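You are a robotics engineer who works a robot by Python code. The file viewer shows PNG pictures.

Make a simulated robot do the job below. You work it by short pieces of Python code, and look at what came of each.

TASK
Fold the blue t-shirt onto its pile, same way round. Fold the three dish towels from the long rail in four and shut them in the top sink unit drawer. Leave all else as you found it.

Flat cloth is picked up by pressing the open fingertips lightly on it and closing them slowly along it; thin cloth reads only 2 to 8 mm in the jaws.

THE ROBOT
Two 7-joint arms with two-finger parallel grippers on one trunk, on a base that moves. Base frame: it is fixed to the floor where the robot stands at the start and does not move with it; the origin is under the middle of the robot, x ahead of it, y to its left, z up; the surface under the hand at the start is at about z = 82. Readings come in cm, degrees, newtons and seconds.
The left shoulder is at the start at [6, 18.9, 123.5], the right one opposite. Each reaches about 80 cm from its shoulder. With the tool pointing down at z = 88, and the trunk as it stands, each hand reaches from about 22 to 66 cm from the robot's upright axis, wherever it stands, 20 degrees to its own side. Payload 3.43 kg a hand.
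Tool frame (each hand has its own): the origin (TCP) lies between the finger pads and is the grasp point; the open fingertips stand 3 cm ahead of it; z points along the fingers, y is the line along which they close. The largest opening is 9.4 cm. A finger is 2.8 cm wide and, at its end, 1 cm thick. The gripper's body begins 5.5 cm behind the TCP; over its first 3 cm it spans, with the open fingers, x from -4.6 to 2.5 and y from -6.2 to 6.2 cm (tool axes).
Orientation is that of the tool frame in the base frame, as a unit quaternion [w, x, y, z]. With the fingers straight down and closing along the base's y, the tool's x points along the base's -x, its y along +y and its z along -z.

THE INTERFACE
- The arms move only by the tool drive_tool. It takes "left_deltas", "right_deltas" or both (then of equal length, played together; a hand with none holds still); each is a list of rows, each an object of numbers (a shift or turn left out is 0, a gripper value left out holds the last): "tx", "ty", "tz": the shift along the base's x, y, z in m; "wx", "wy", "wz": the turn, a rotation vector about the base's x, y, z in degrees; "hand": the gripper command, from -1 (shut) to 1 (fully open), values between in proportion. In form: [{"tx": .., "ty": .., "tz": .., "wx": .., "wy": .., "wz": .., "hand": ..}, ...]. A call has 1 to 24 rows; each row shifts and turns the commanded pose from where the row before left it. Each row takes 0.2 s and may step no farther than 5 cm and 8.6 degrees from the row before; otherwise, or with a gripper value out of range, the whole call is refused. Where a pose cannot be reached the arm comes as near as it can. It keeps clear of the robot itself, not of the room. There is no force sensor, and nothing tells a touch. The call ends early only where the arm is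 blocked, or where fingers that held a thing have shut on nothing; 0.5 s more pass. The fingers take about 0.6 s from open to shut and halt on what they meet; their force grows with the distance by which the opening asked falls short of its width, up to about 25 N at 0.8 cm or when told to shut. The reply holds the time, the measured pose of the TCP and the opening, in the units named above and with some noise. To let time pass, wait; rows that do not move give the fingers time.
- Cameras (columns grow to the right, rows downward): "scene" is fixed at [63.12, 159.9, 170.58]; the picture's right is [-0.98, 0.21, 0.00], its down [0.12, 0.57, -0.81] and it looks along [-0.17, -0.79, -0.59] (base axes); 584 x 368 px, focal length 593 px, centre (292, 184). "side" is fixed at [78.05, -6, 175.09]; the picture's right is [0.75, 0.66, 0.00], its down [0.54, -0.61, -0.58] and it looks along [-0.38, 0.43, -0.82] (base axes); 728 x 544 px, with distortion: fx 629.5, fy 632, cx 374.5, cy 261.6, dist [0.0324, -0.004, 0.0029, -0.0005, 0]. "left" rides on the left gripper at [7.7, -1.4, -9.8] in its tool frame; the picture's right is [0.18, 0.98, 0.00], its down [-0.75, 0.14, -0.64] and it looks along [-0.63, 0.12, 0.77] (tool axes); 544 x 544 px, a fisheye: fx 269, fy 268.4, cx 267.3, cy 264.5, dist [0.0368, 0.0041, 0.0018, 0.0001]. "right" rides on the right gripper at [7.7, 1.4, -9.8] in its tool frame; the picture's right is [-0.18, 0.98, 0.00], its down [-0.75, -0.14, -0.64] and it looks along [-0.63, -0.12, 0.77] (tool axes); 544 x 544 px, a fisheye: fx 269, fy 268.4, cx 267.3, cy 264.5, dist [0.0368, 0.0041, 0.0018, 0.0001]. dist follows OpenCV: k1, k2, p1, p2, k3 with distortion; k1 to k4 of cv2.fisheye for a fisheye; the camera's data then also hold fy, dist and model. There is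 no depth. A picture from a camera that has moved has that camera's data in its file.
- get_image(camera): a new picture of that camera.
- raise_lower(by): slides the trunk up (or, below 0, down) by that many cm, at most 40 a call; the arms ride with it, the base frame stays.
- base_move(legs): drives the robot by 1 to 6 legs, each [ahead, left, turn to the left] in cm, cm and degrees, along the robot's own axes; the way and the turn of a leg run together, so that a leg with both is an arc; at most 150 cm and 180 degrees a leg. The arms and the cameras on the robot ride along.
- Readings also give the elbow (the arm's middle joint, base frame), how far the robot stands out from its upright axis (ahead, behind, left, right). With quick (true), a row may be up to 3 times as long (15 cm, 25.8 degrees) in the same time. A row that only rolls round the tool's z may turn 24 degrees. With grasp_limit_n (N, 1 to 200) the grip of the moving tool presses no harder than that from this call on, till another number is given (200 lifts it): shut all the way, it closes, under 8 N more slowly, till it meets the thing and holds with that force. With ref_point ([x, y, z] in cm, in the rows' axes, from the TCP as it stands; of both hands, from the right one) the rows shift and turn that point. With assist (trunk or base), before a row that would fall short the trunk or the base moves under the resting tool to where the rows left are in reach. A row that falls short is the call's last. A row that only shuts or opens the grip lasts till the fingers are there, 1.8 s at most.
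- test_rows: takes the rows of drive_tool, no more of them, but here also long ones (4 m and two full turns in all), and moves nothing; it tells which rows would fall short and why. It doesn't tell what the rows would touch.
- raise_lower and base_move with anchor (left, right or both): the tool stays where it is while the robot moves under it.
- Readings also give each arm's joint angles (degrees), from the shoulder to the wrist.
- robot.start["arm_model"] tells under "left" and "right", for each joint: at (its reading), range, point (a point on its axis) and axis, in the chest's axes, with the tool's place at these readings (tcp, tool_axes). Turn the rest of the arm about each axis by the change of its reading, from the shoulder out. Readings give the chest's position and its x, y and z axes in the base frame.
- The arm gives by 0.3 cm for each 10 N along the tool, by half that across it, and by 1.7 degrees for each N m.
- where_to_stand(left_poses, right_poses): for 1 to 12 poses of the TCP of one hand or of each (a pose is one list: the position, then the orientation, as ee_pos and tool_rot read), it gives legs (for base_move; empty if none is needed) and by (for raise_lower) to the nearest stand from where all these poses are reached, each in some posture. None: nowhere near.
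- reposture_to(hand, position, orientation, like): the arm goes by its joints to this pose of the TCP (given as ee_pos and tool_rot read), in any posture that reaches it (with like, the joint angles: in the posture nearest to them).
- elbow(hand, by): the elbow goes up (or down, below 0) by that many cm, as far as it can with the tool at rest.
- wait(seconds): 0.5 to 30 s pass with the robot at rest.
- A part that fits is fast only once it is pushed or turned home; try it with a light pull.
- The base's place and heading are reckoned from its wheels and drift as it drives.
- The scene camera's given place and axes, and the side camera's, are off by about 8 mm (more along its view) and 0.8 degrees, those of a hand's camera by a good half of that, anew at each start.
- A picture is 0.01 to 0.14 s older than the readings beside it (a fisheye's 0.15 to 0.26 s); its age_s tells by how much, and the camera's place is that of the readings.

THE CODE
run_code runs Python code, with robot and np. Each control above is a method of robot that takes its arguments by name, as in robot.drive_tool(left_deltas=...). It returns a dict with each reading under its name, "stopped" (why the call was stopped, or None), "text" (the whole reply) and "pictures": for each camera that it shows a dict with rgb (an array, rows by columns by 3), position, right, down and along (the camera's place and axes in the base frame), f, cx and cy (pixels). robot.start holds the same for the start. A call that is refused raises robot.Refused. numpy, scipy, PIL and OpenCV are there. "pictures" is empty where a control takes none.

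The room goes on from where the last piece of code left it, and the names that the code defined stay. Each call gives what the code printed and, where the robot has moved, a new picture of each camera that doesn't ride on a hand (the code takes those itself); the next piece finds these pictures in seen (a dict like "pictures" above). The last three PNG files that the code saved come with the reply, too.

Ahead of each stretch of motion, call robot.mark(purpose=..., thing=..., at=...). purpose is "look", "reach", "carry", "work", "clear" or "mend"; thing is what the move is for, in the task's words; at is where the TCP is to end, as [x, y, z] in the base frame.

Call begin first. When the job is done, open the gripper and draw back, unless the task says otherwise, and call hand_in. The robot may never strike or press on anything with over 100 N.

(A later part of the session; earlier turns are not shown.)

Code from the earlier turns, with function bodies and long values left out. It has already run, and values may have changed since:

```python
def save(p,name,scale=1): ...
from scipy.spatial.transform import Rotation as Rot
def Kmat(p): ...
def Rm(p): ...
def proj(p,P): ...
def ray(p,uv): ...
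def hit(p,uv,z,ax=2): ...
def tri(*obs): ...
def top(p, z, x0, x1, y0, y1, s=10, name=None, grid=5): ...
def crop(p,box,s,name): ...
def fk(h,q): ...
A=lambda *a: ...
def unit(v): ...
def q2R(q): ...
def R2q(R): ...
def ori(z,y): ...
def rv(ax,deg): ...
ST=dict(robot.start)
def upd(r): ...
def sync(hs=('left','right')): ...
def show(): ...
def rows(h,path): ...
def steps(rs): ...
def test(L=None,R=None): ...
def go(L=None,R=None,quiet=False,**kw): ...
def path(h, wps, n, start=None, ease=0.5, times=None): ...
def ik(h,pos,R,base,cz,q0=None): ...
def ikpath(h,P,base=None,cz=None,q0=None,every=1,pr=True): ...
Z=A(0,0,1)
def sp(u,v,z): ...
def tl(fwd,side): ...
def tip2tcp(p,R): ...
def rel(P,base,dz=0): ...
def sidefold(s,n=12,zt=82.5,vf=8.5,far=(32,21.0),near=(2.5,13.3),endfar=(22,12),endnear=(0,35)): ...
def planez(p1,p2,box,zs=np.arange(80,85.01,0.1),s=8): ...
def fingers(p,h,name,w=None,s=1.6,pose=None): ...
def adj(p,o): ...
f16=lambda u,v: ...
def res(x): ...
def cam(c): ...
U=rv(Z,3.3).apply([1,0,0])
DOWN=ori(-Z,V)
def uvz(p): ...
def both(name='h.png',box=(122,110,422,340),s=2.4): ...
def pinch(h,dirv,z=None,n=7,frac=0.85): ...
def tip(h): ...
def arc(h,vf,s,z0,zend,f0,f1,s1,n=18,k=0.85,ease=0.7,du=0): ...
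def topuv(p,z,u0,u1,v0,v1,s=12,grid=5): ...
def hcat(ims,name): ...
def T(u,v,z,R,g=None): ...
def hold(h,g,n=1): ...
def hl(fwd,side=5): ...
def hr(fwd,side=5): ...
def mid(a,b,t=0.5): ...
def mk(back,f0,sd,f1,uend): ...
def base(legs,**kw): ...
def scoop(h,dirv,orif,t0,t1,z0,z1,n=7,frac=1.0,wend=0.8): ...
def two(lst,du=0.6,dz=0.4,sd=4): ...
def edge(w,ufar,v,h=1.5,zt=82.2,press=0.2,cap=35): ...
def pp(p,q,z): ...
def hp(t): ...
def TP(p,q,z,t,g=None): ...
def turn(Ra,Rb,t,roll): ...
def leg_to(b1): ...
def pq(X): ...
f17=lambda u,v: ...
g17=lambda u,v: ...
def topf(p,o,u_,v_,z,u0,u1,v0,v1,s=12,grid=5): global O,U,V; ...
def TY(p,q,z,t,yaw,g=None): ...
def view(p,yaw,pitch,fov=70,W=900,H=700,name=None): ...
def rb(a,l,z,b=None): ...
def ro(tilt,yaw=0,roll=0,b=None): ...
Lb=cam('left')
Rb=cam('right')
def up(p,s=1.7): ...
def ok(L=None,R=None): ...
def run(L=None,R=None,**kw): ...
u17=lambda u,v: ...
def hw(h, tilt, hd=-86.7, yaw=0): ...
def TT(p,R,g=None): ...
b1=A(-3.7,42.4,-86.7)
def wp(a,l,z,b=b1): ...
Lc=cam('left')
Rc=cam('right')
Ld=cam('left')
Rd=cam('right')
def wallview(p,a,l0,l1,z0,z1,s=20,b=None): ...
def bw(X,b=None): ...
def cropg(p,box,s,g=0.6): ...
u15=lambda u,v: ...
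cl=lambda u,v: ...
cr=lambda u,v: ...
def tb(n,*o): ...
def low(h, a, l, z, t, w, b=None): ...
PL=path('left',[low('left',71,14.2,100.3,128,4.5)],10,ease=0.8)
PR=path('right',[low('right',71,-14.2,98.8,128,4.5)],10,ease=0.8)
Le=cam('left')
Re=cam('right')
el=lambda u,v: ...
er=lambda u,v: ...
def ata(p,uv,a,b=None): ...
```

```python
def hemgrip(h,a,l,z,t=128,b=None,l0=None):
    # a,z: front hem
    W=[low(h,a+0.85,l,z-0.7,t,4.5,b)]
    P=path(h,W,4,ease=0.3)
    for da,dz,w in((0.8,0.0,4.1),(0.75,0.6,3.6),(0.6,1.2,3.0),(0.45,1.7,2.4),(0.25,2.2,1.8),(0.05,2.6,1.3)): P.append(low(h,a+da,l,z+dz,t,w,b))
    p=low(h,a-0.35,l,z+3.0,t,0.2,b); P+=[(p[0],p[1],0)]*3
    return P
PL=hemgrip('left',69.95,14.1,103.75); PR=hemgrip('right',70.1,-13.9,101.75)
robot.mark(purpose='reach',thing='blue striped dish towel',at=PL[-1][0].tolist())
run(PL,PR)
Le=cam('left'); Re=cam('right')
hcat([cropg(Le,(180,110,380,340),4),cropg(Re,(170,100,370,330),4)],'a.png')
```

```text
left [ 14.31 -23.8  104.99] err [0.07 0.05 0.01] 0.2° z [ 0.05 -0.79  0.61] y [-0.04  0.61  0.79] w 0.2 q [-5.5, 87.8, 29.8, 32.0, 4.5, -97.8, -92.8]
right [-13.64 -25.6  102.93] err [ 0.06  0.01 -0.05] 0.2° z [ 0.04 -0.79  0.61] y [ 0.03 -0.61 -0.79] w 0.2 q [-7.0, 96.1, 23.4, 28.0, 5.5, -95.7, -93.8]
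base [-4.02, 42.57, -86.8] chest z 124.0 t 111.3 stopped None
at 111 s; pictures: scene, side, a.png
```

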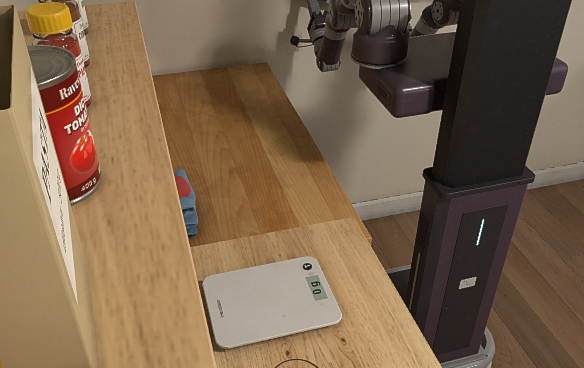

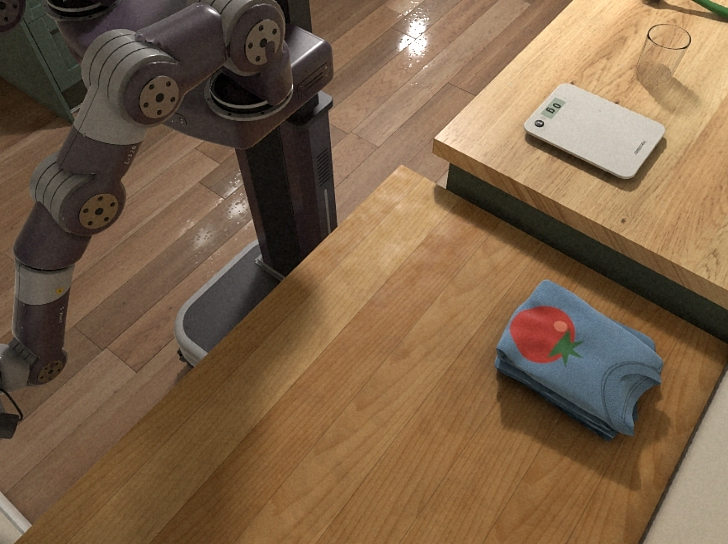

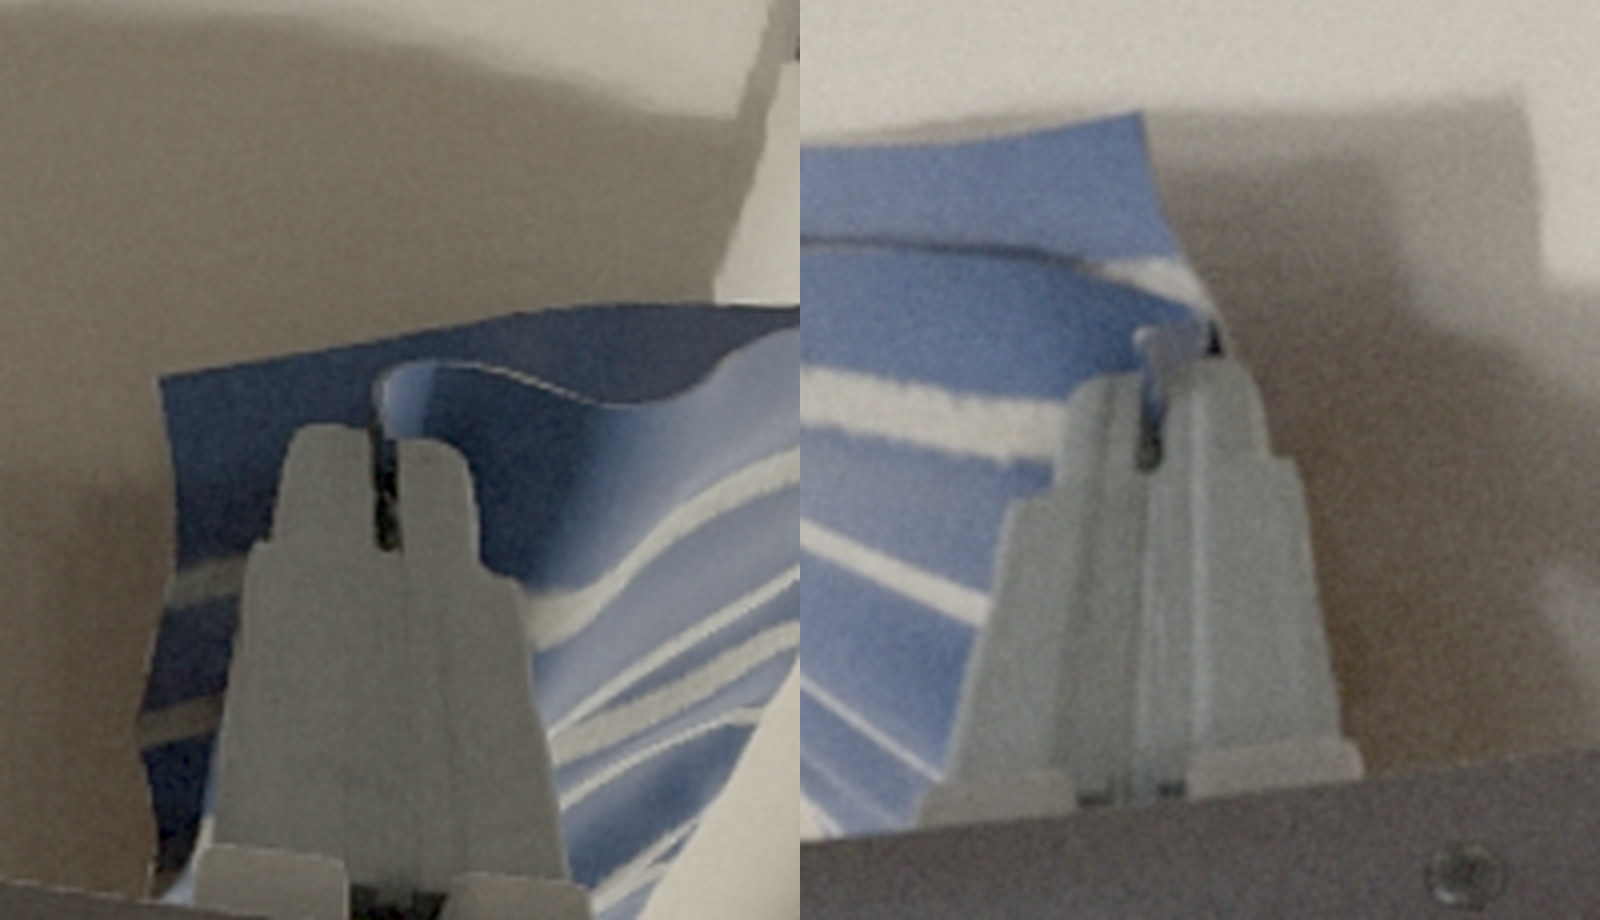

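```python
def pair(lst,b=None):
    b=b1 if b is None else b
    return [TT(wp(a,c+s/2,z+dz,b),hw('left',t,b[2])) for a,c,s,z,dz,t in lst],[TT(wp(a,c-s/2,z-dz,b),hw('right',t,b[2])) for a,c,s,z,dz,t in lst]
WL,WR=pair([(60,0,28.6,110,0.8,122),(53,0,29.5,123,0.3,104),(52,0,30.3,146,0,80)])
PL=path('left',WL,20,ease=0.7); PR=path('right',WR,20,ease=0.7)
ikpath('left',PL,every=4)
robot.mark(purpose='carry',thing='blue striped dish towel',at=PL[-1][0].tolist())
run(PL,PR)
Le=cam('left'); Re=cam('right'); hcat([cropg(Le,(0,0,544,400),1.5,0.8),cropg(Re,(0,0,544,400),1.5,0.8)],'a.png')
```

```text
l 0 [ 14.2 -23.  105.2] q [ -6.  87.  31.  33.   5. -98. -93.] e 0.00 elb [ 14.  10. 114.] wr [13. -7. 93.]
l 4 [ 13.9 -16.9 107.4] q [  -6.   66.   48.   52.    6. -109.  -92.] e 0.00 elb [ 14.  10. 121.] wr [13. -0. 96.]
l 8 [ 13.9  -8.2 117.6] q [  -8.   23.   60.   95.    8. -108.  -90.] e 0.00 elb [ 13.  16. 137.] wr [ 13.  11. 111.]
l 12 [ 14.   -6.  133.2] q [ -9. -13.  36. 124.  10. -60. -95.] e 0.00 elb [ 15.  32. 153.] wr [ 13.  14. 132.]
l 16 [ 14.2  -5.7 143.3] q [  -8.  -17.   13.  121.   23.  -22. -110.] e 0.00 elb [ 15.  40. 155.] wr [ 13.  15. 146.]
l 19 [ 14.2  -5.7 146.5] q [  -8.  -14.    4.  119.   42.  -12. -129.] e 0.00 elb [ 15.  41. 156.] wr [ 13.  14. 150.]
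left [ 14.3   -5.66 146.46] err [ 0.05  0.03 -0.06] 0.1° z [ 0.06 -0.98 -0.17] y [ 0.01 -0.17  0.98] w 0.2 q [-8.2, -12.4, -0.6, 122.6, 41.0, -12.6, -128.7]
right [-16.05  -7.48 146.44] err [-0.05 -0.04 -0.08] 0.3° z [ 0.06 -0.98 -0.17] y [-0.01  0.17 -0.99] w 0.2 q [-10.2, -14.8, 4.9, 119.3, 47.5, -13.7, -135.2]
base [-4.02, 42.57, -86.8] chest z 124.08 t 116.7 stopped None
at 117 s; pictures: scene, side, a.png
```

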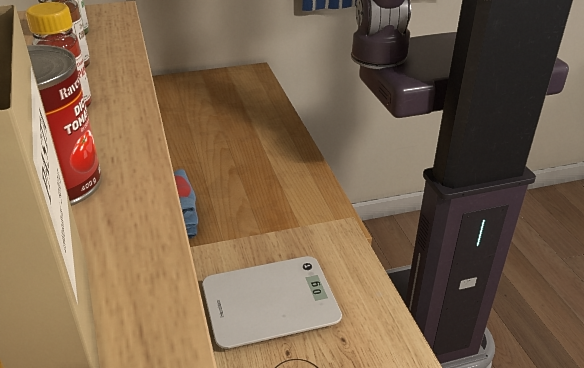

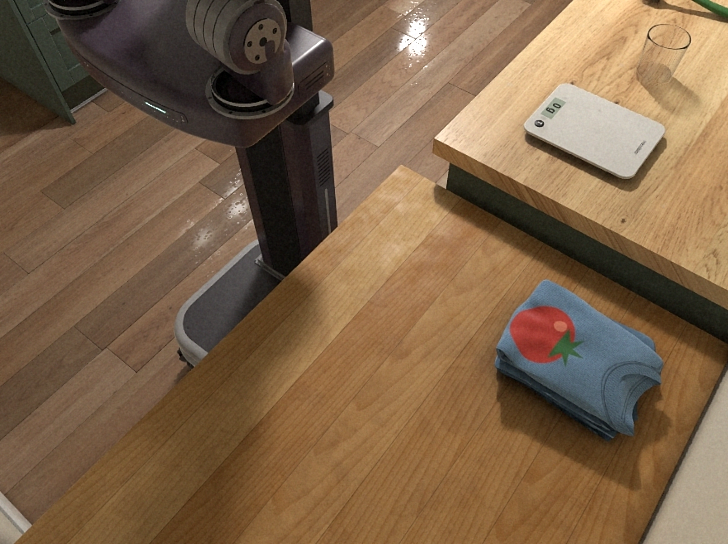

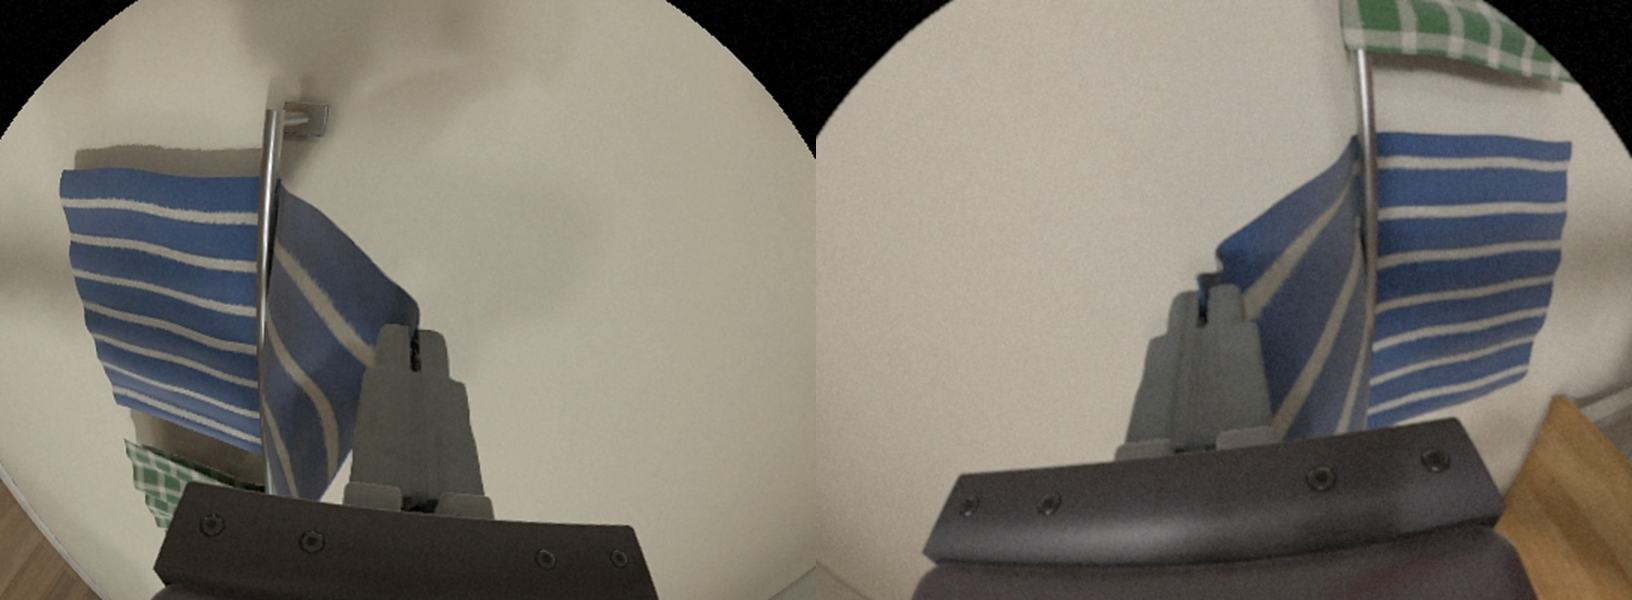

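```python
def stand(u,v,hd=3.3): p=sp(u,v,0); return A(p[0],p[1],hd)
def legs_via(*bs):
    k=list(ST['robot x, y, heading']); out=[]
    for b in bs: out.append(leg_to(b)); ST['robot x, y, heading']=list(b)
    ST['robot x, y, heading']=k; return out
bA=stand(-39,25); back=rb(-25,0,0); lg=legs_via([back[0],back[1],-86.8],bA); print(lg)
robot.mark(purpose='carry',thing='blue striped dish towel',at=rb(49,15,146,bA).tolist())
base(lg)
Le=cam('left'); Re=cam('right'); hcat([cropg(Le,(0,0,544,400),1.5,0.8),cropg(Re,(0,0,544,400),1.5,0.8)],'a.png')
```

```text
[[-25.000000000000004, 3.5379225081135465e-16, 0.0], [24.79613516072515, -33.88637911139628, 90.10000000000002]]
left [ 38.3   48.85 146.53] err [0. 0. 0.] 0.0° z [ 0.98  0.07 -0.18] y [0.17 0.01 0.98] w 0.2 q [-8.3, -12.2, -1.0, 122.7, 42.4, -12.4, -130.2]
right [ 40.28  18.59 146.48] err [0. 0. 0.] 0.0° z [ 0.98  0.06 -0.17] y [-0.17 -0.01 -0.98] w 0.2 q [-10.3, -14.6, 4.3, 119.5, 48.9, -13.5, -136.4]
base [-9.78, 29.84, 3.6] chest z 124.09 t 122.7 stopped None
at 123 s; pictures: scene, side, a.png
```

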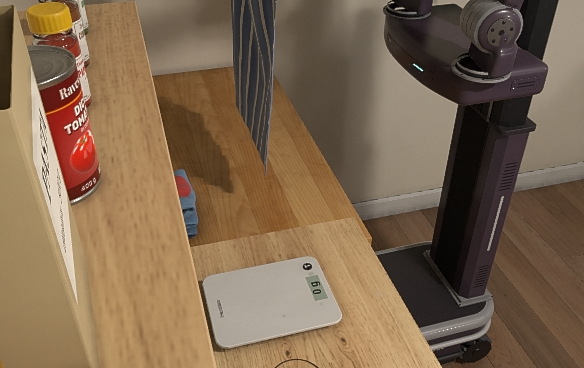

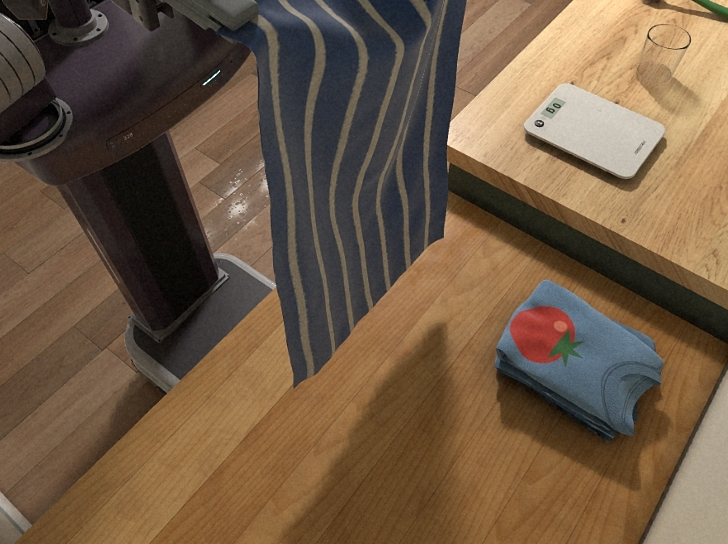

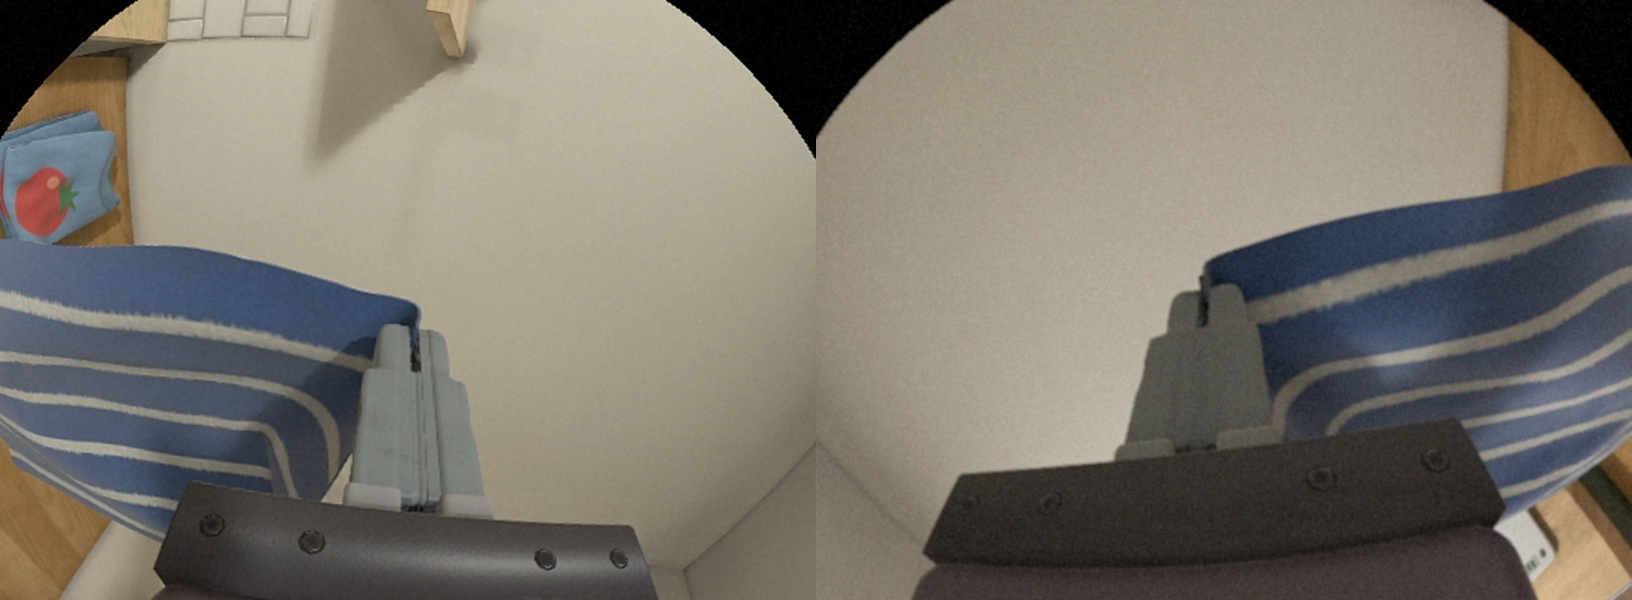

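```python
S3=cam('side'); C3=cam('scene')
for n,a,b in(('BR',(296,386),(236.5,104)),('BL',(443.5,238),(266,174))):
    X,e=tri((S3,a),(C3,b)); print(n,uvz(X),e)
print('tips',uvz(tip('left')),uvz(tip('right')))
hcat([topuv(S3,89.5,25,62,22,60,14),topuv(Le,89.5,25,62,22,60,14)],'a.png')
hcat([cropg(S3,(150,0,480,140),4,0.7)],'b.png')
def fing(p,h,s=1,I=None):
    P,R=A(ST[h+'_ee_pos']),q2R(ST[h+'_tool_rot']); w=ST[h+'_gripper_width']
    return proj(p,[P+R.apply([x,y*(w/2+1),3]) for x in(1.3,-1.3) for y in(-1,1)]).round(1)
print(fing(S3,'right'))
```

```text
BR [15.06  6.65 91.65] [0.44, 0.44]
BL [16.09 41.67 91.37] [0.56, 0.56]
tips [ 12.34  41.2  146.  ] [ 12.57  10.88 145.96]
[[224.   30.5]
 [226.1  53.5]
 [248.3  13.8]
 [249.4  36.9]]
at 125 s; pictures: a.png, b.png
```

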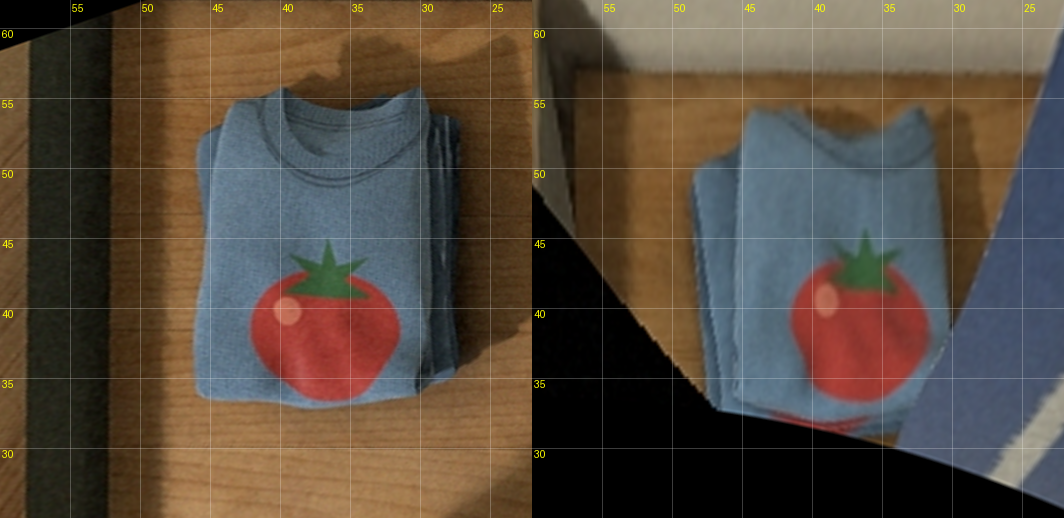

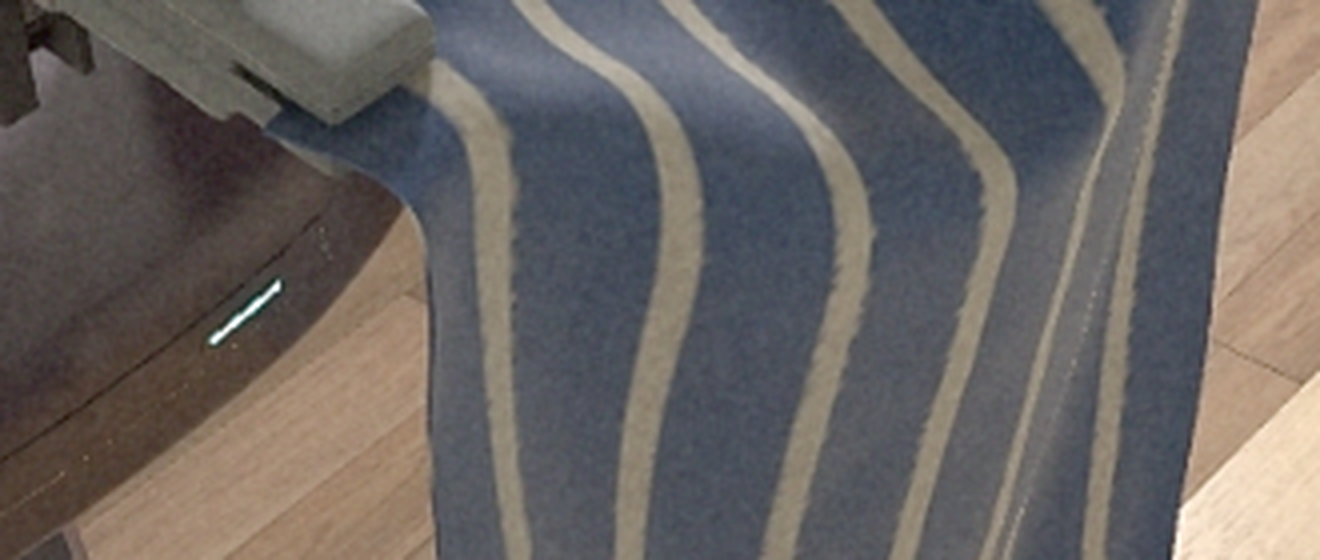

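```python
def hq(h,p,t,k=1.0):
    # closing in the arm's own upright plane, camera outward
    b=ST['robot x, y, heading']; sh=rb(5.8,18.85 if h=='left' else -18.85,0); d=A(p)-sh
    az=np.degrees(np.arctan2(d[1],d[0])); az=(az-b[2]+180)%360-180
    tt=min(1,abs(np.sin(np.radians(t)))*1.0)
    R=ro(t,k*az,-90 if h=='left' else 90)
    return R*Rot.from_rotvec([0,0,np.radians(k*az*np.cos(np.radians(t)))])
def pr(lst,k=1.0):
    L=[];R=[]
    for u,c,s,z,t,*e in lst:
        du=e[0] if e else 0
        pl=sp(u+du,c+s/2,z+0.2); pr_=sp(u-du,c-s/2,z-0.2)
        L.append(TT(pl,hq('left',pl,t,k))); R.append(TT(pr_,hq('right',pr_,t,k)))
    return L,R
WL,WR=pr([(2,26,31,141.5,58),(-2.5,26,31.2,137.5,48)])
PL=path('left',WL,8,ease=0.5); PR=path('right',WR,8,ease=0.5)
WL,WR=pr([(5,26,31.2,131.5,52),(16,26,31.2,121,58),(26,26,31.2,112,64),(31,26,31.2,107,66)])
PL+=path('left',WL,16,start=PL[-1],ease=0.5); PR+=path('right',WR,16,start=PR[-1],ease=0.5)
test(PL,PR); ikpath('left',PL,every=3);
EL,ER=pr([(22,26,31.2,106,60),(12,26,31.2,101,56),(5,26,31.2,93,54),(3,26,31.2,84,54),(-3,26,31.2,87,54)])
test(PL[1::2]+EL,PR[1::2]+ER)
```

```text
[array([4.2, 5.9]), array([4.2, 6. ])] [24, 24]
left hand would fall short: row 3, 4, 5, 6, 7, 8 (row 3: joint 7 at its end (1 is at the shoulder); short by 2.1 cm and 5.0 degrees; another posture of the arm reaches the last pose; with assist the robot looks for a place from which the rows are in reach)
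right hand would fall short: row 3, 4, 5, 6, 7, 8 (row 3: joint 7 at its end (1 is at the shoulder); short by 2.3 cm and 5.0 degrees; another posture of the arm reaches the last pose; with assist the robot looks for a place from which the rows are in reach)
l 0 [ 37.3  48.8 146.5] q [  -7.  -12.   -4.  124.   50.   -9. -138.] e 0.00 elb [ -9.  49. 156.] wr [ 17.  48. 151.]
l 3 [ 31.   48.8 144.6] q [ -5. -15. -16. 131.  -7.  16. -81.] e 0.00 elb [-15.  49. 155.] wr [ 13.  49. 154.]
l 6 [ 25.1  48.7 140.6] q [ -4. -17. -25. 139.   0.  33. -88.] e 0.01 elb [-18.  49. 153.] wr [  9.  49. 154.]
l 9 [ 26.6  48.8 137.8] q [ -4. -14. -23. 141.   1.  27. -88.] e 0.00 elb [-16.  49. 154.] wr [ 11.  49. 151.]
l 12 [ 32.5  49.1 132.7] q [ -3.  -3. -18. 143.   1.   7. -89.] e 0.00 elb [ -9.  49. 156.] wr [ 16.  49. 145.]
l 15 [ 40.8  49.5 124.3] q [ -3.  17. -11. 137.  -0. -20. -88.] e 0.00 elb [  4.  49. 155.] wr [ 24.  49. 135.]
l 18 [ 49.5  50.  116.1] q [ -2.  39.  -7. 121.  -0. -36. -89.] e 0.00 elb [ 16.  49. 148.] wr [ 31.  50. 126.]
l 21 [ 55.   50.3 110.7] q [ -2.  53.  -7. 108.  -0. -39. -89.] e 0.00 elb [ 21.  50. 142.] wr [ 36.  50. 119.]
l 23 [ 57.1  50.5 108.4] q [ -2.  59.  -7. 101.  -0. -39. -89.] e 0.00 elb [ 23.  50. 139.] wr [ 38.  50. 117.]
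[array([11. , 10.6]), array([11. , 10.8])] [17, 17]
left hand would fall short: row 1, 2, 3, 4, 5, 6, 7 (row 1: the arm can't take that pose from this posture; short by 0.3 cm and 1.0 degrees; the last pose is in reach with the trunk moved by 5.0 cm; with assist the robot looks for a place from which the rows are in reach)
right hand would fall short: row 2, 3, 4, 5, 6, 7 (row 2: joint 7 at its end (1 is at the shoulder); short by 5.1 cm and 11.0 degrees; another posture of the arm reaches the last pose; with assist the robot looks for a place from which the rows are in reach)
at 125 s; pictures: scene, side
```

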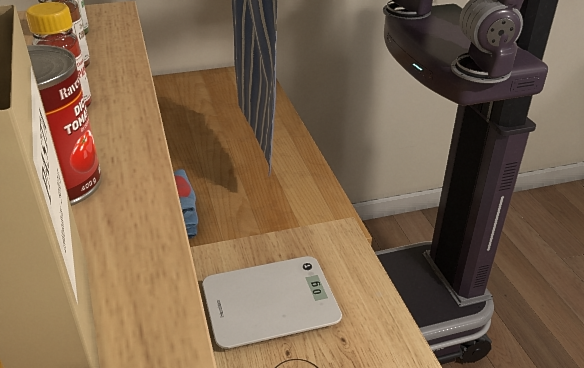

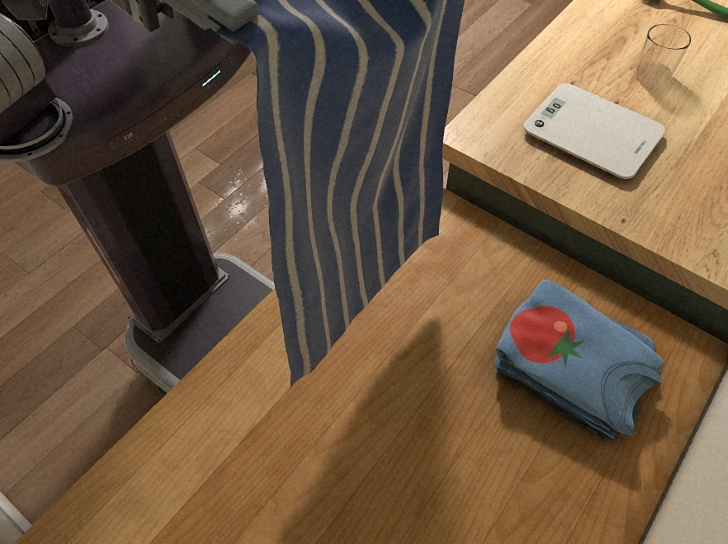

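```python
bA=stand(-51.5,25.2,3.6); bcur=list(ST['robot x, y, heading'])
def lay_paths(c,s,u0,z0):
    WL,WR=pr([(u0,c,s,z0+1.5,82)],0.5); PL=path('left',WL,6,ease=0.5); PR=path('right',WR,6,ease=0.5)
    WL,WR=pr([(u0+7.5,c,s,z0-4.5,80),(u0+18.5,c,s,z0-15,78),(u0+28,c,s,z0-24,76),(u0+33,c,s,z0-29,74)],0.5)
    PL+=path('left',WL,18,start=PL[-1],ease=0.5); PR+=path('right',WR,18,start=PR[-1],ease=0.5)
    return PL,PR
global_shift=rel([(sp(0,0,0),DOWN,None)],bA)[0][0]-sp(0,0,0); du=global_shift@U
PL,PR=lay_paths(26,31.2,-3+du,136)
EL,ER=pr([(22+du,26,31.2,106,66),(12+du,26,31.2,101,60),(5+du,26,31.2,93,56),(3+du,26,31.2,84,56),(-3+du,26,31.2,87,56)],0.5)
test(PL,PR); test(PL[1::2]+EL,PR[1::2]+ER); ikpath('left',PL+EL,every=3);
```

```text
[array([3.7, 0.7]), array([3.7, 0.8])] [24, 24]
every row is in reach
[array([10.9,  8. ]), array([10.9,  8. ])] [17, 17]
every row is in reach
l 0 [ 37.9  48.9 145.7] q [  -7.  -13.    2.  123.   31.  -13. -119.] e 0.00 elb [ -9.  49. 156.] wr [ 18.  48. 149.]
l 3 [ 35.7  49.1 140.3] q [ -6. -17.   8. 133.  10. -26. -99.] e 0.00 elb [ -9.  49. 156.] wr [ 15.  48. 143.]
l 6 [ 35.7  49.2 137.4] q [ -5. -15.  10. 136.   6. -33. -94.] e 0.00 elb [ -7.  49. 156.] wr [ 15.  48. 140.]
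l 9 [ 39.8  49.4 134.2] q [ -4.  -5.  13. 130.   4. -39. -93.] e 0.00 elb [ -1.  49. 155.] wr [ 20.  49. 138.]
l 12 [ 46.3  49.8 128.5] q [ -4.  11.  16. 119.   3. -44. -92.] e 0.00 elb [  8.  49. 152.] wr [ 26.  49. 132.]
l 15 [ 54.2  50.2 120.9] q [ -3.  31.  16. 101.   2. -45. -91.] e 0.00 elb [ 17.  49. 146.] wr [ 34.  49. 125.]
l 18 [ 61.3  50.6 114.2] q [ -3.  50.  12.  82.   2. -40. -91.] e 0.00 elb [ 23.  49. 139.] wr [ 41.  50. 119.]
l 21 [ 65.8  50.9 109.9] q [ -2.  64.   7.  66.   3. -32. -91.] e 0.00 elb [ 25.  50. 133.] wr [ 46.  50. 115.]
l 24 [ 59.9  50.6 107.4] q [ -3.  54.  12.  81.   3. -33. -91.] e 0.00 elb [ 24.  49. 137.] wr [ 41.  50. 116.]
l 27 [41.2 49.5 85.9] q [ -4.  67.  31.  90.   2. -64. -89.] e 0.00 elb [ 25.  49. 125.] wr [24. 49. 97.]
l 28 [35.2 49.2 88.9] q [ -5.  59.  37. 103.   3. -75. -88.] e 0.00 elb [ 24.  48. 127.] wr [ 18.  49. 100.]
at 125 s; pictures: scene, side
```

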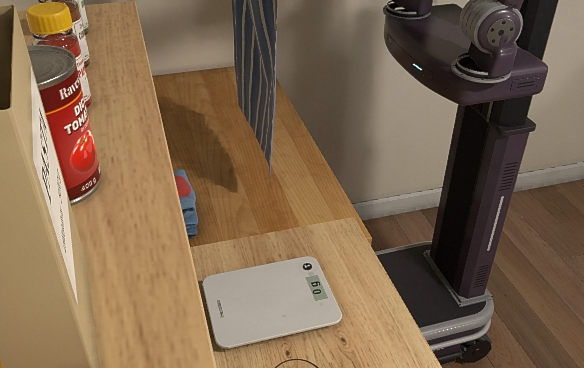

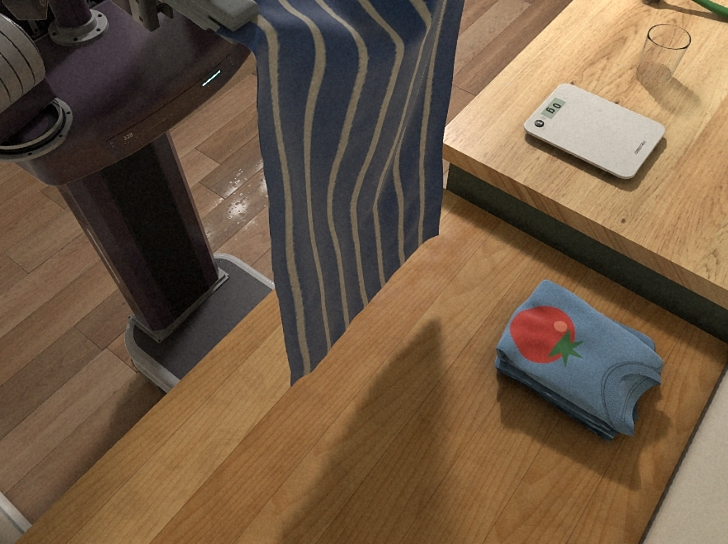

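```python
robot.mark(purpose='carry',thing='blue striped dish towel',at=sp(0,41.2,146).tolist())
base([leg_to(bA)])
import time
for i in range(3):
    S3=cam('side'); C3=cam('scene'); time.sleep(0.5)
save(S3,'a.png',1.5); save(C3,'b.png',1.5)
```

```text
left [ 26.87  48.33 146.5 ] err [0. 0. 0.] 0.0° z [ 0.98  0.07 -0.18] y [0.17 0.01 0.98] w 0.2 q [-8.3, -12.2, -1.0, 122.7, 42.4, -12.4, -130.3]
right [ 28.87  18.07 146.43] err [0. 0. 0.] 0.0° z [ 0.98  0.06 -0.18] y [-0.17 -0.01 -0.98] w 0.2 q [-10.3, -14.6, 4.3, 119.5, 48.9, -13.5, -136.4]
base [-21.11, 29.41, 3.8] chest z 124.09 t 126.8 stopped None
at 128 s; pictures: scene, side, a.png, b.png
```

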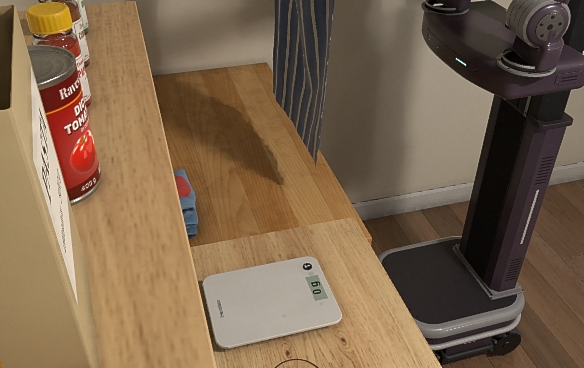

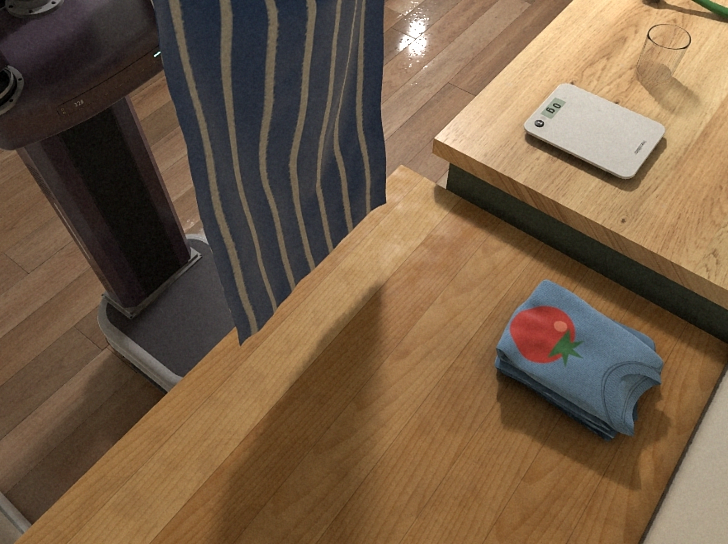

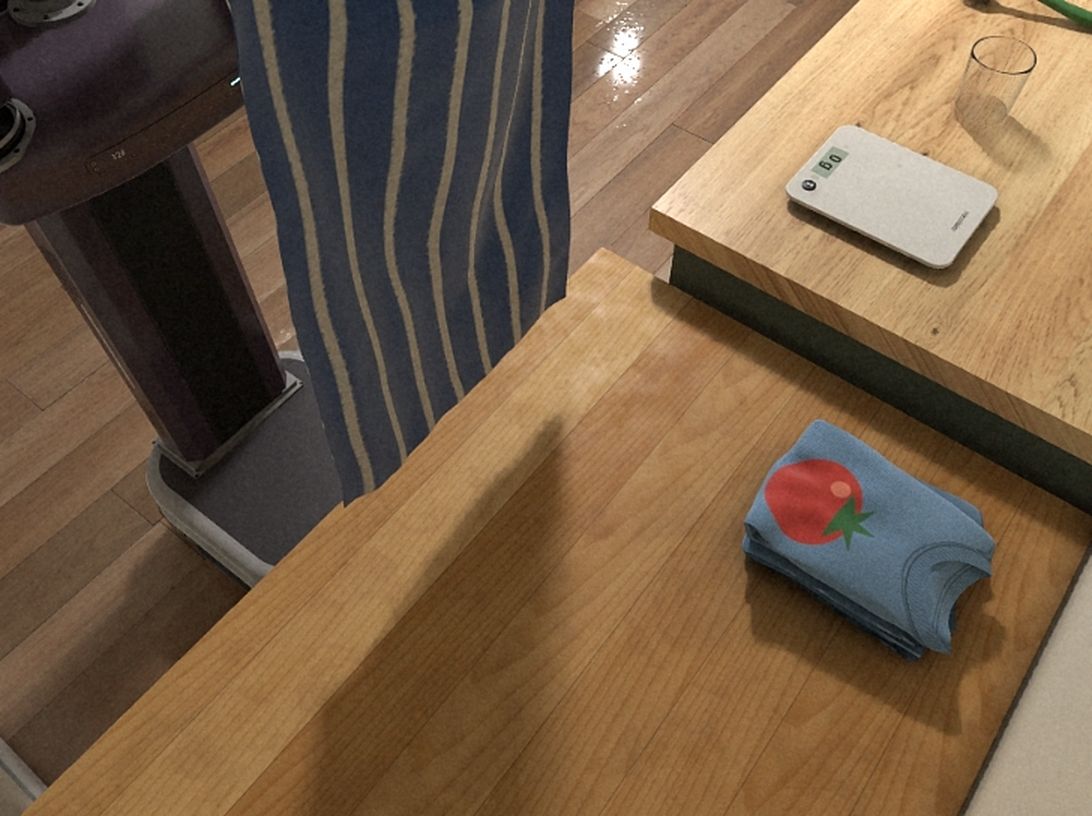

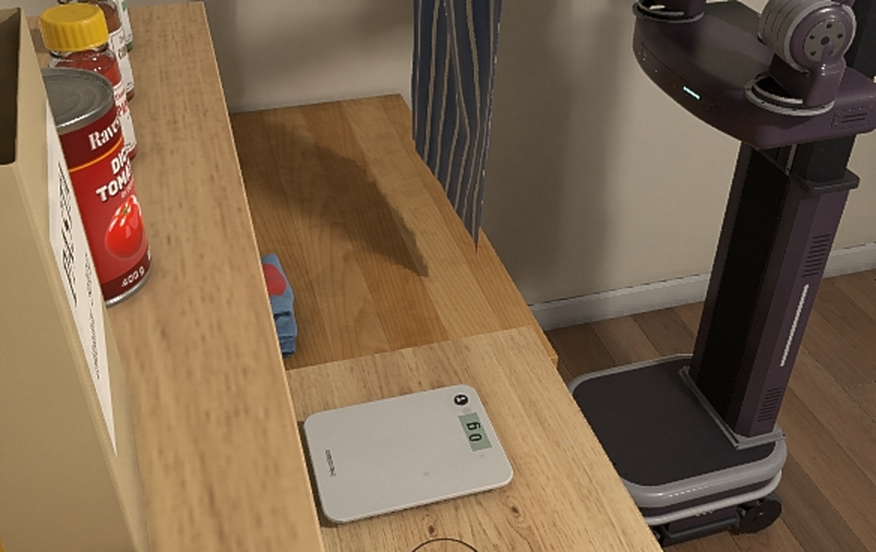

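```python
PL,PR=lay_paths(26,31.2,-2,136)
robot.mark(purpose='work',thing='blue striped dish towel',at=PL[-1][0].tolist())
run(PL,PR)
S3=cam('side'); C3=cam('scene'); Le=cam('left'); Re=cam('right')
hcat([topuv(p,82.1,-8,40,0,50,10) for p in (S3,C3,Le)],'a.png')
hcat([cropg(Le,(0,0,544,400),1.5,0.8),cropg(Re,(0,0,544,400),1.5,0.8)],'b.png')
```

```text
left [ 56.98  50.36 108.02] err [ 0.01 -0.02 -0.01] 0.5° z [ 0.96  0.04 -0.27] y [0.27 0.01 0.96] w 0.2 q [-3.0, 72.3, 1.9, 59.7, 3.8, -28.6, -92.7]
right [ 58.81  19.1  107.6 ] err [ 0.03 -0.01 -0.03] 0.2° z [ 0.96  0.09 -0.28] y [-0.28 -0.02 -0.96] w 0.2 q [-2.9, 73.6, -0.7, 61.8, 2.8, -28.9, -91.6]
base [-21.1, 29.41, 3.8] chest z 124.17 t 133.7 stopped None
at 134 s; pictures: scene, side, a.png, b.png
```

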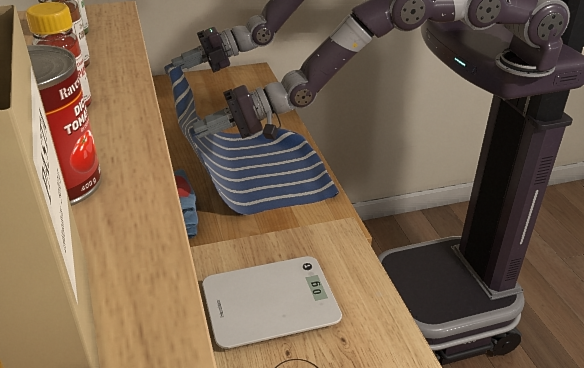

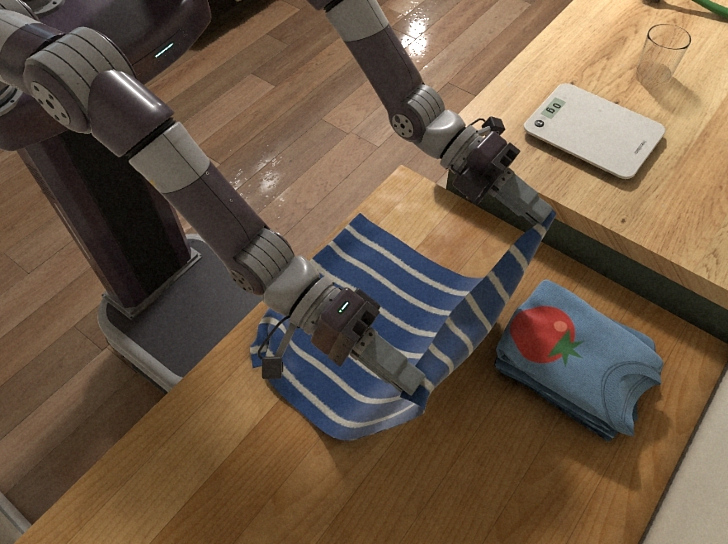

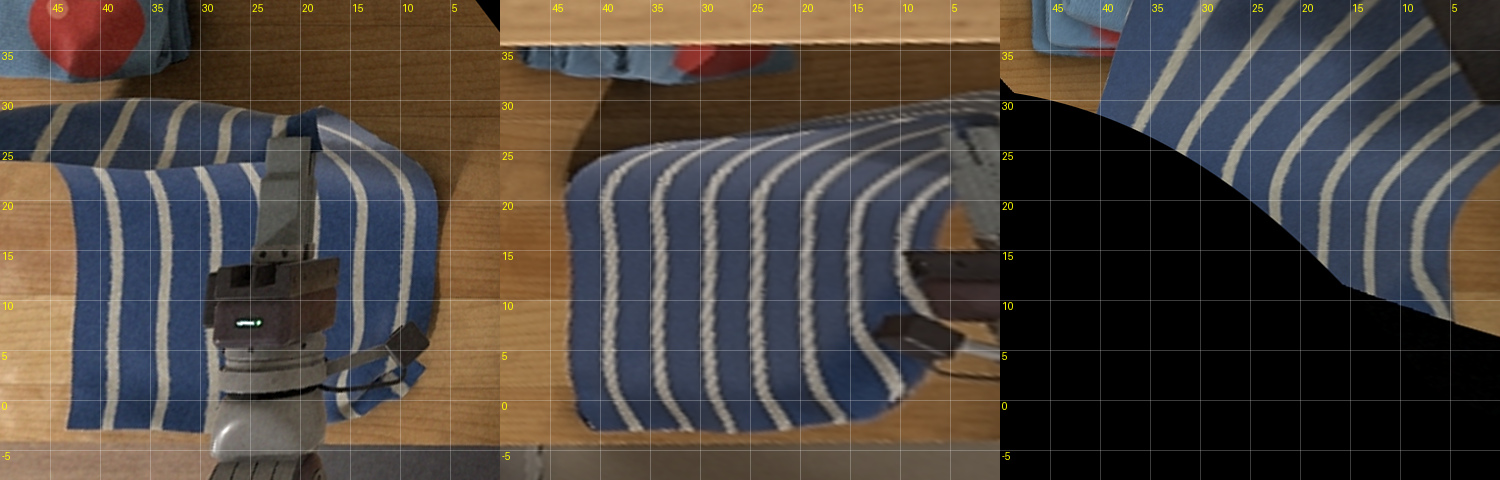

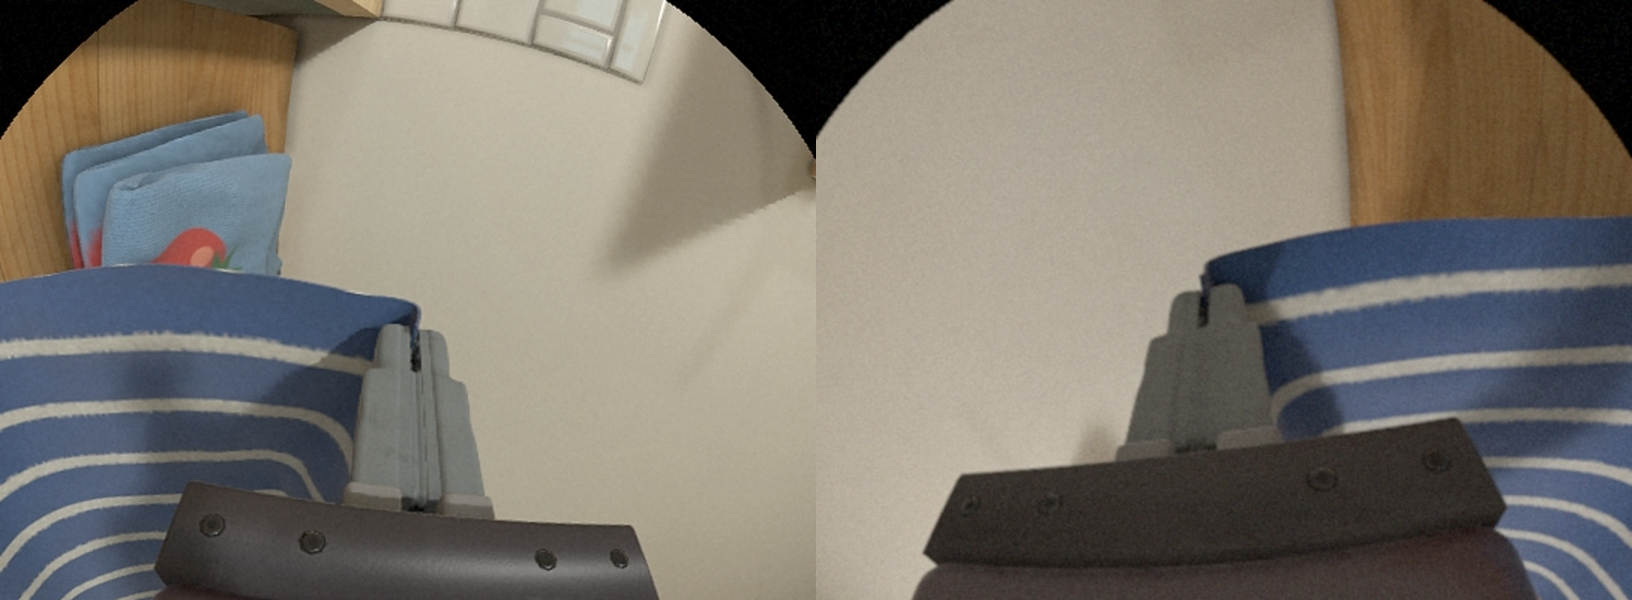

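```python
hcat([cropg(S3,(235,200,395,400),4.5,0.8),cropg(C3,(230,110,350,220),7,0.8)],'a.png')
```

```text
at 134 s; pictures: a.png
```

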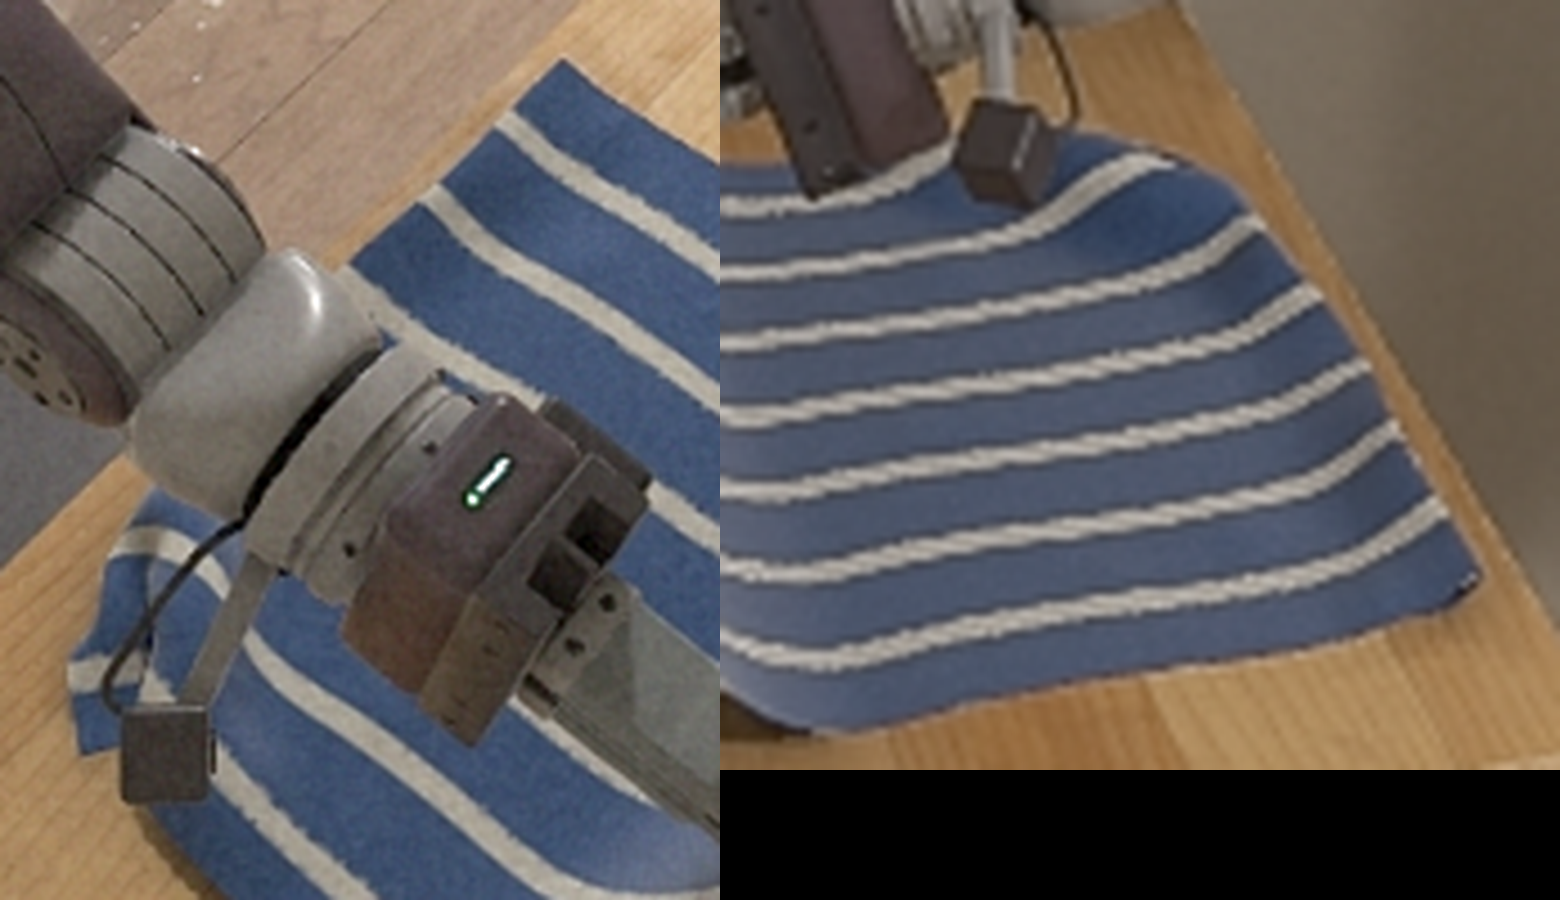

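```python
WL,WR=pr([(29.5,25.6,31.2,116,78),(26,25.4,31.2,123.5,82)],0.5)
PL=path('left',WL,11,ease=0.7); PR=path('right',WR,11,ease=0.7)
robot.mark(purpose='mend',thing='blue striped dish towel',at=PL[-1][0].tolist())
run(PL,PR)
S3=cam('side'); C3=cam('scene')
hcat([topuv(p,82.1,-8,40,0,50,12) for p in (S3,C3)],'a.png')
hcat([cropg(S3,(235,180,435,420),4,0.8),cropg(C3,(210,100,350,220),6,0.8)],'b.png')
```

```text
left [ 51.83  49.41 124.2 ] err [-0.1  -0.1   0.08] 0.1° z [ 0.99  0.04 -0.14] y [0.14 0.01 0.99] w 0.2 q [-4.1, 43.9, 6.2, 83.1, 4.8, -35.4, -93.2]
right [ 53.75  18.15 123.77] err [ 0.02 -0.08  0.05] 0.2° z [ 0.99  0.08 -0.14] y [-0.14 -0.01 -0.99] w 0.2 q [-2.7, 45.5, 3.2, 85.4, 2.7, -36.1, -91.7]
base [-21.1, 29.41, 3.8] chest z 124.17 t 137.4 stopped None
at 138 s; pictures: scene, side, a.png, b.png
```

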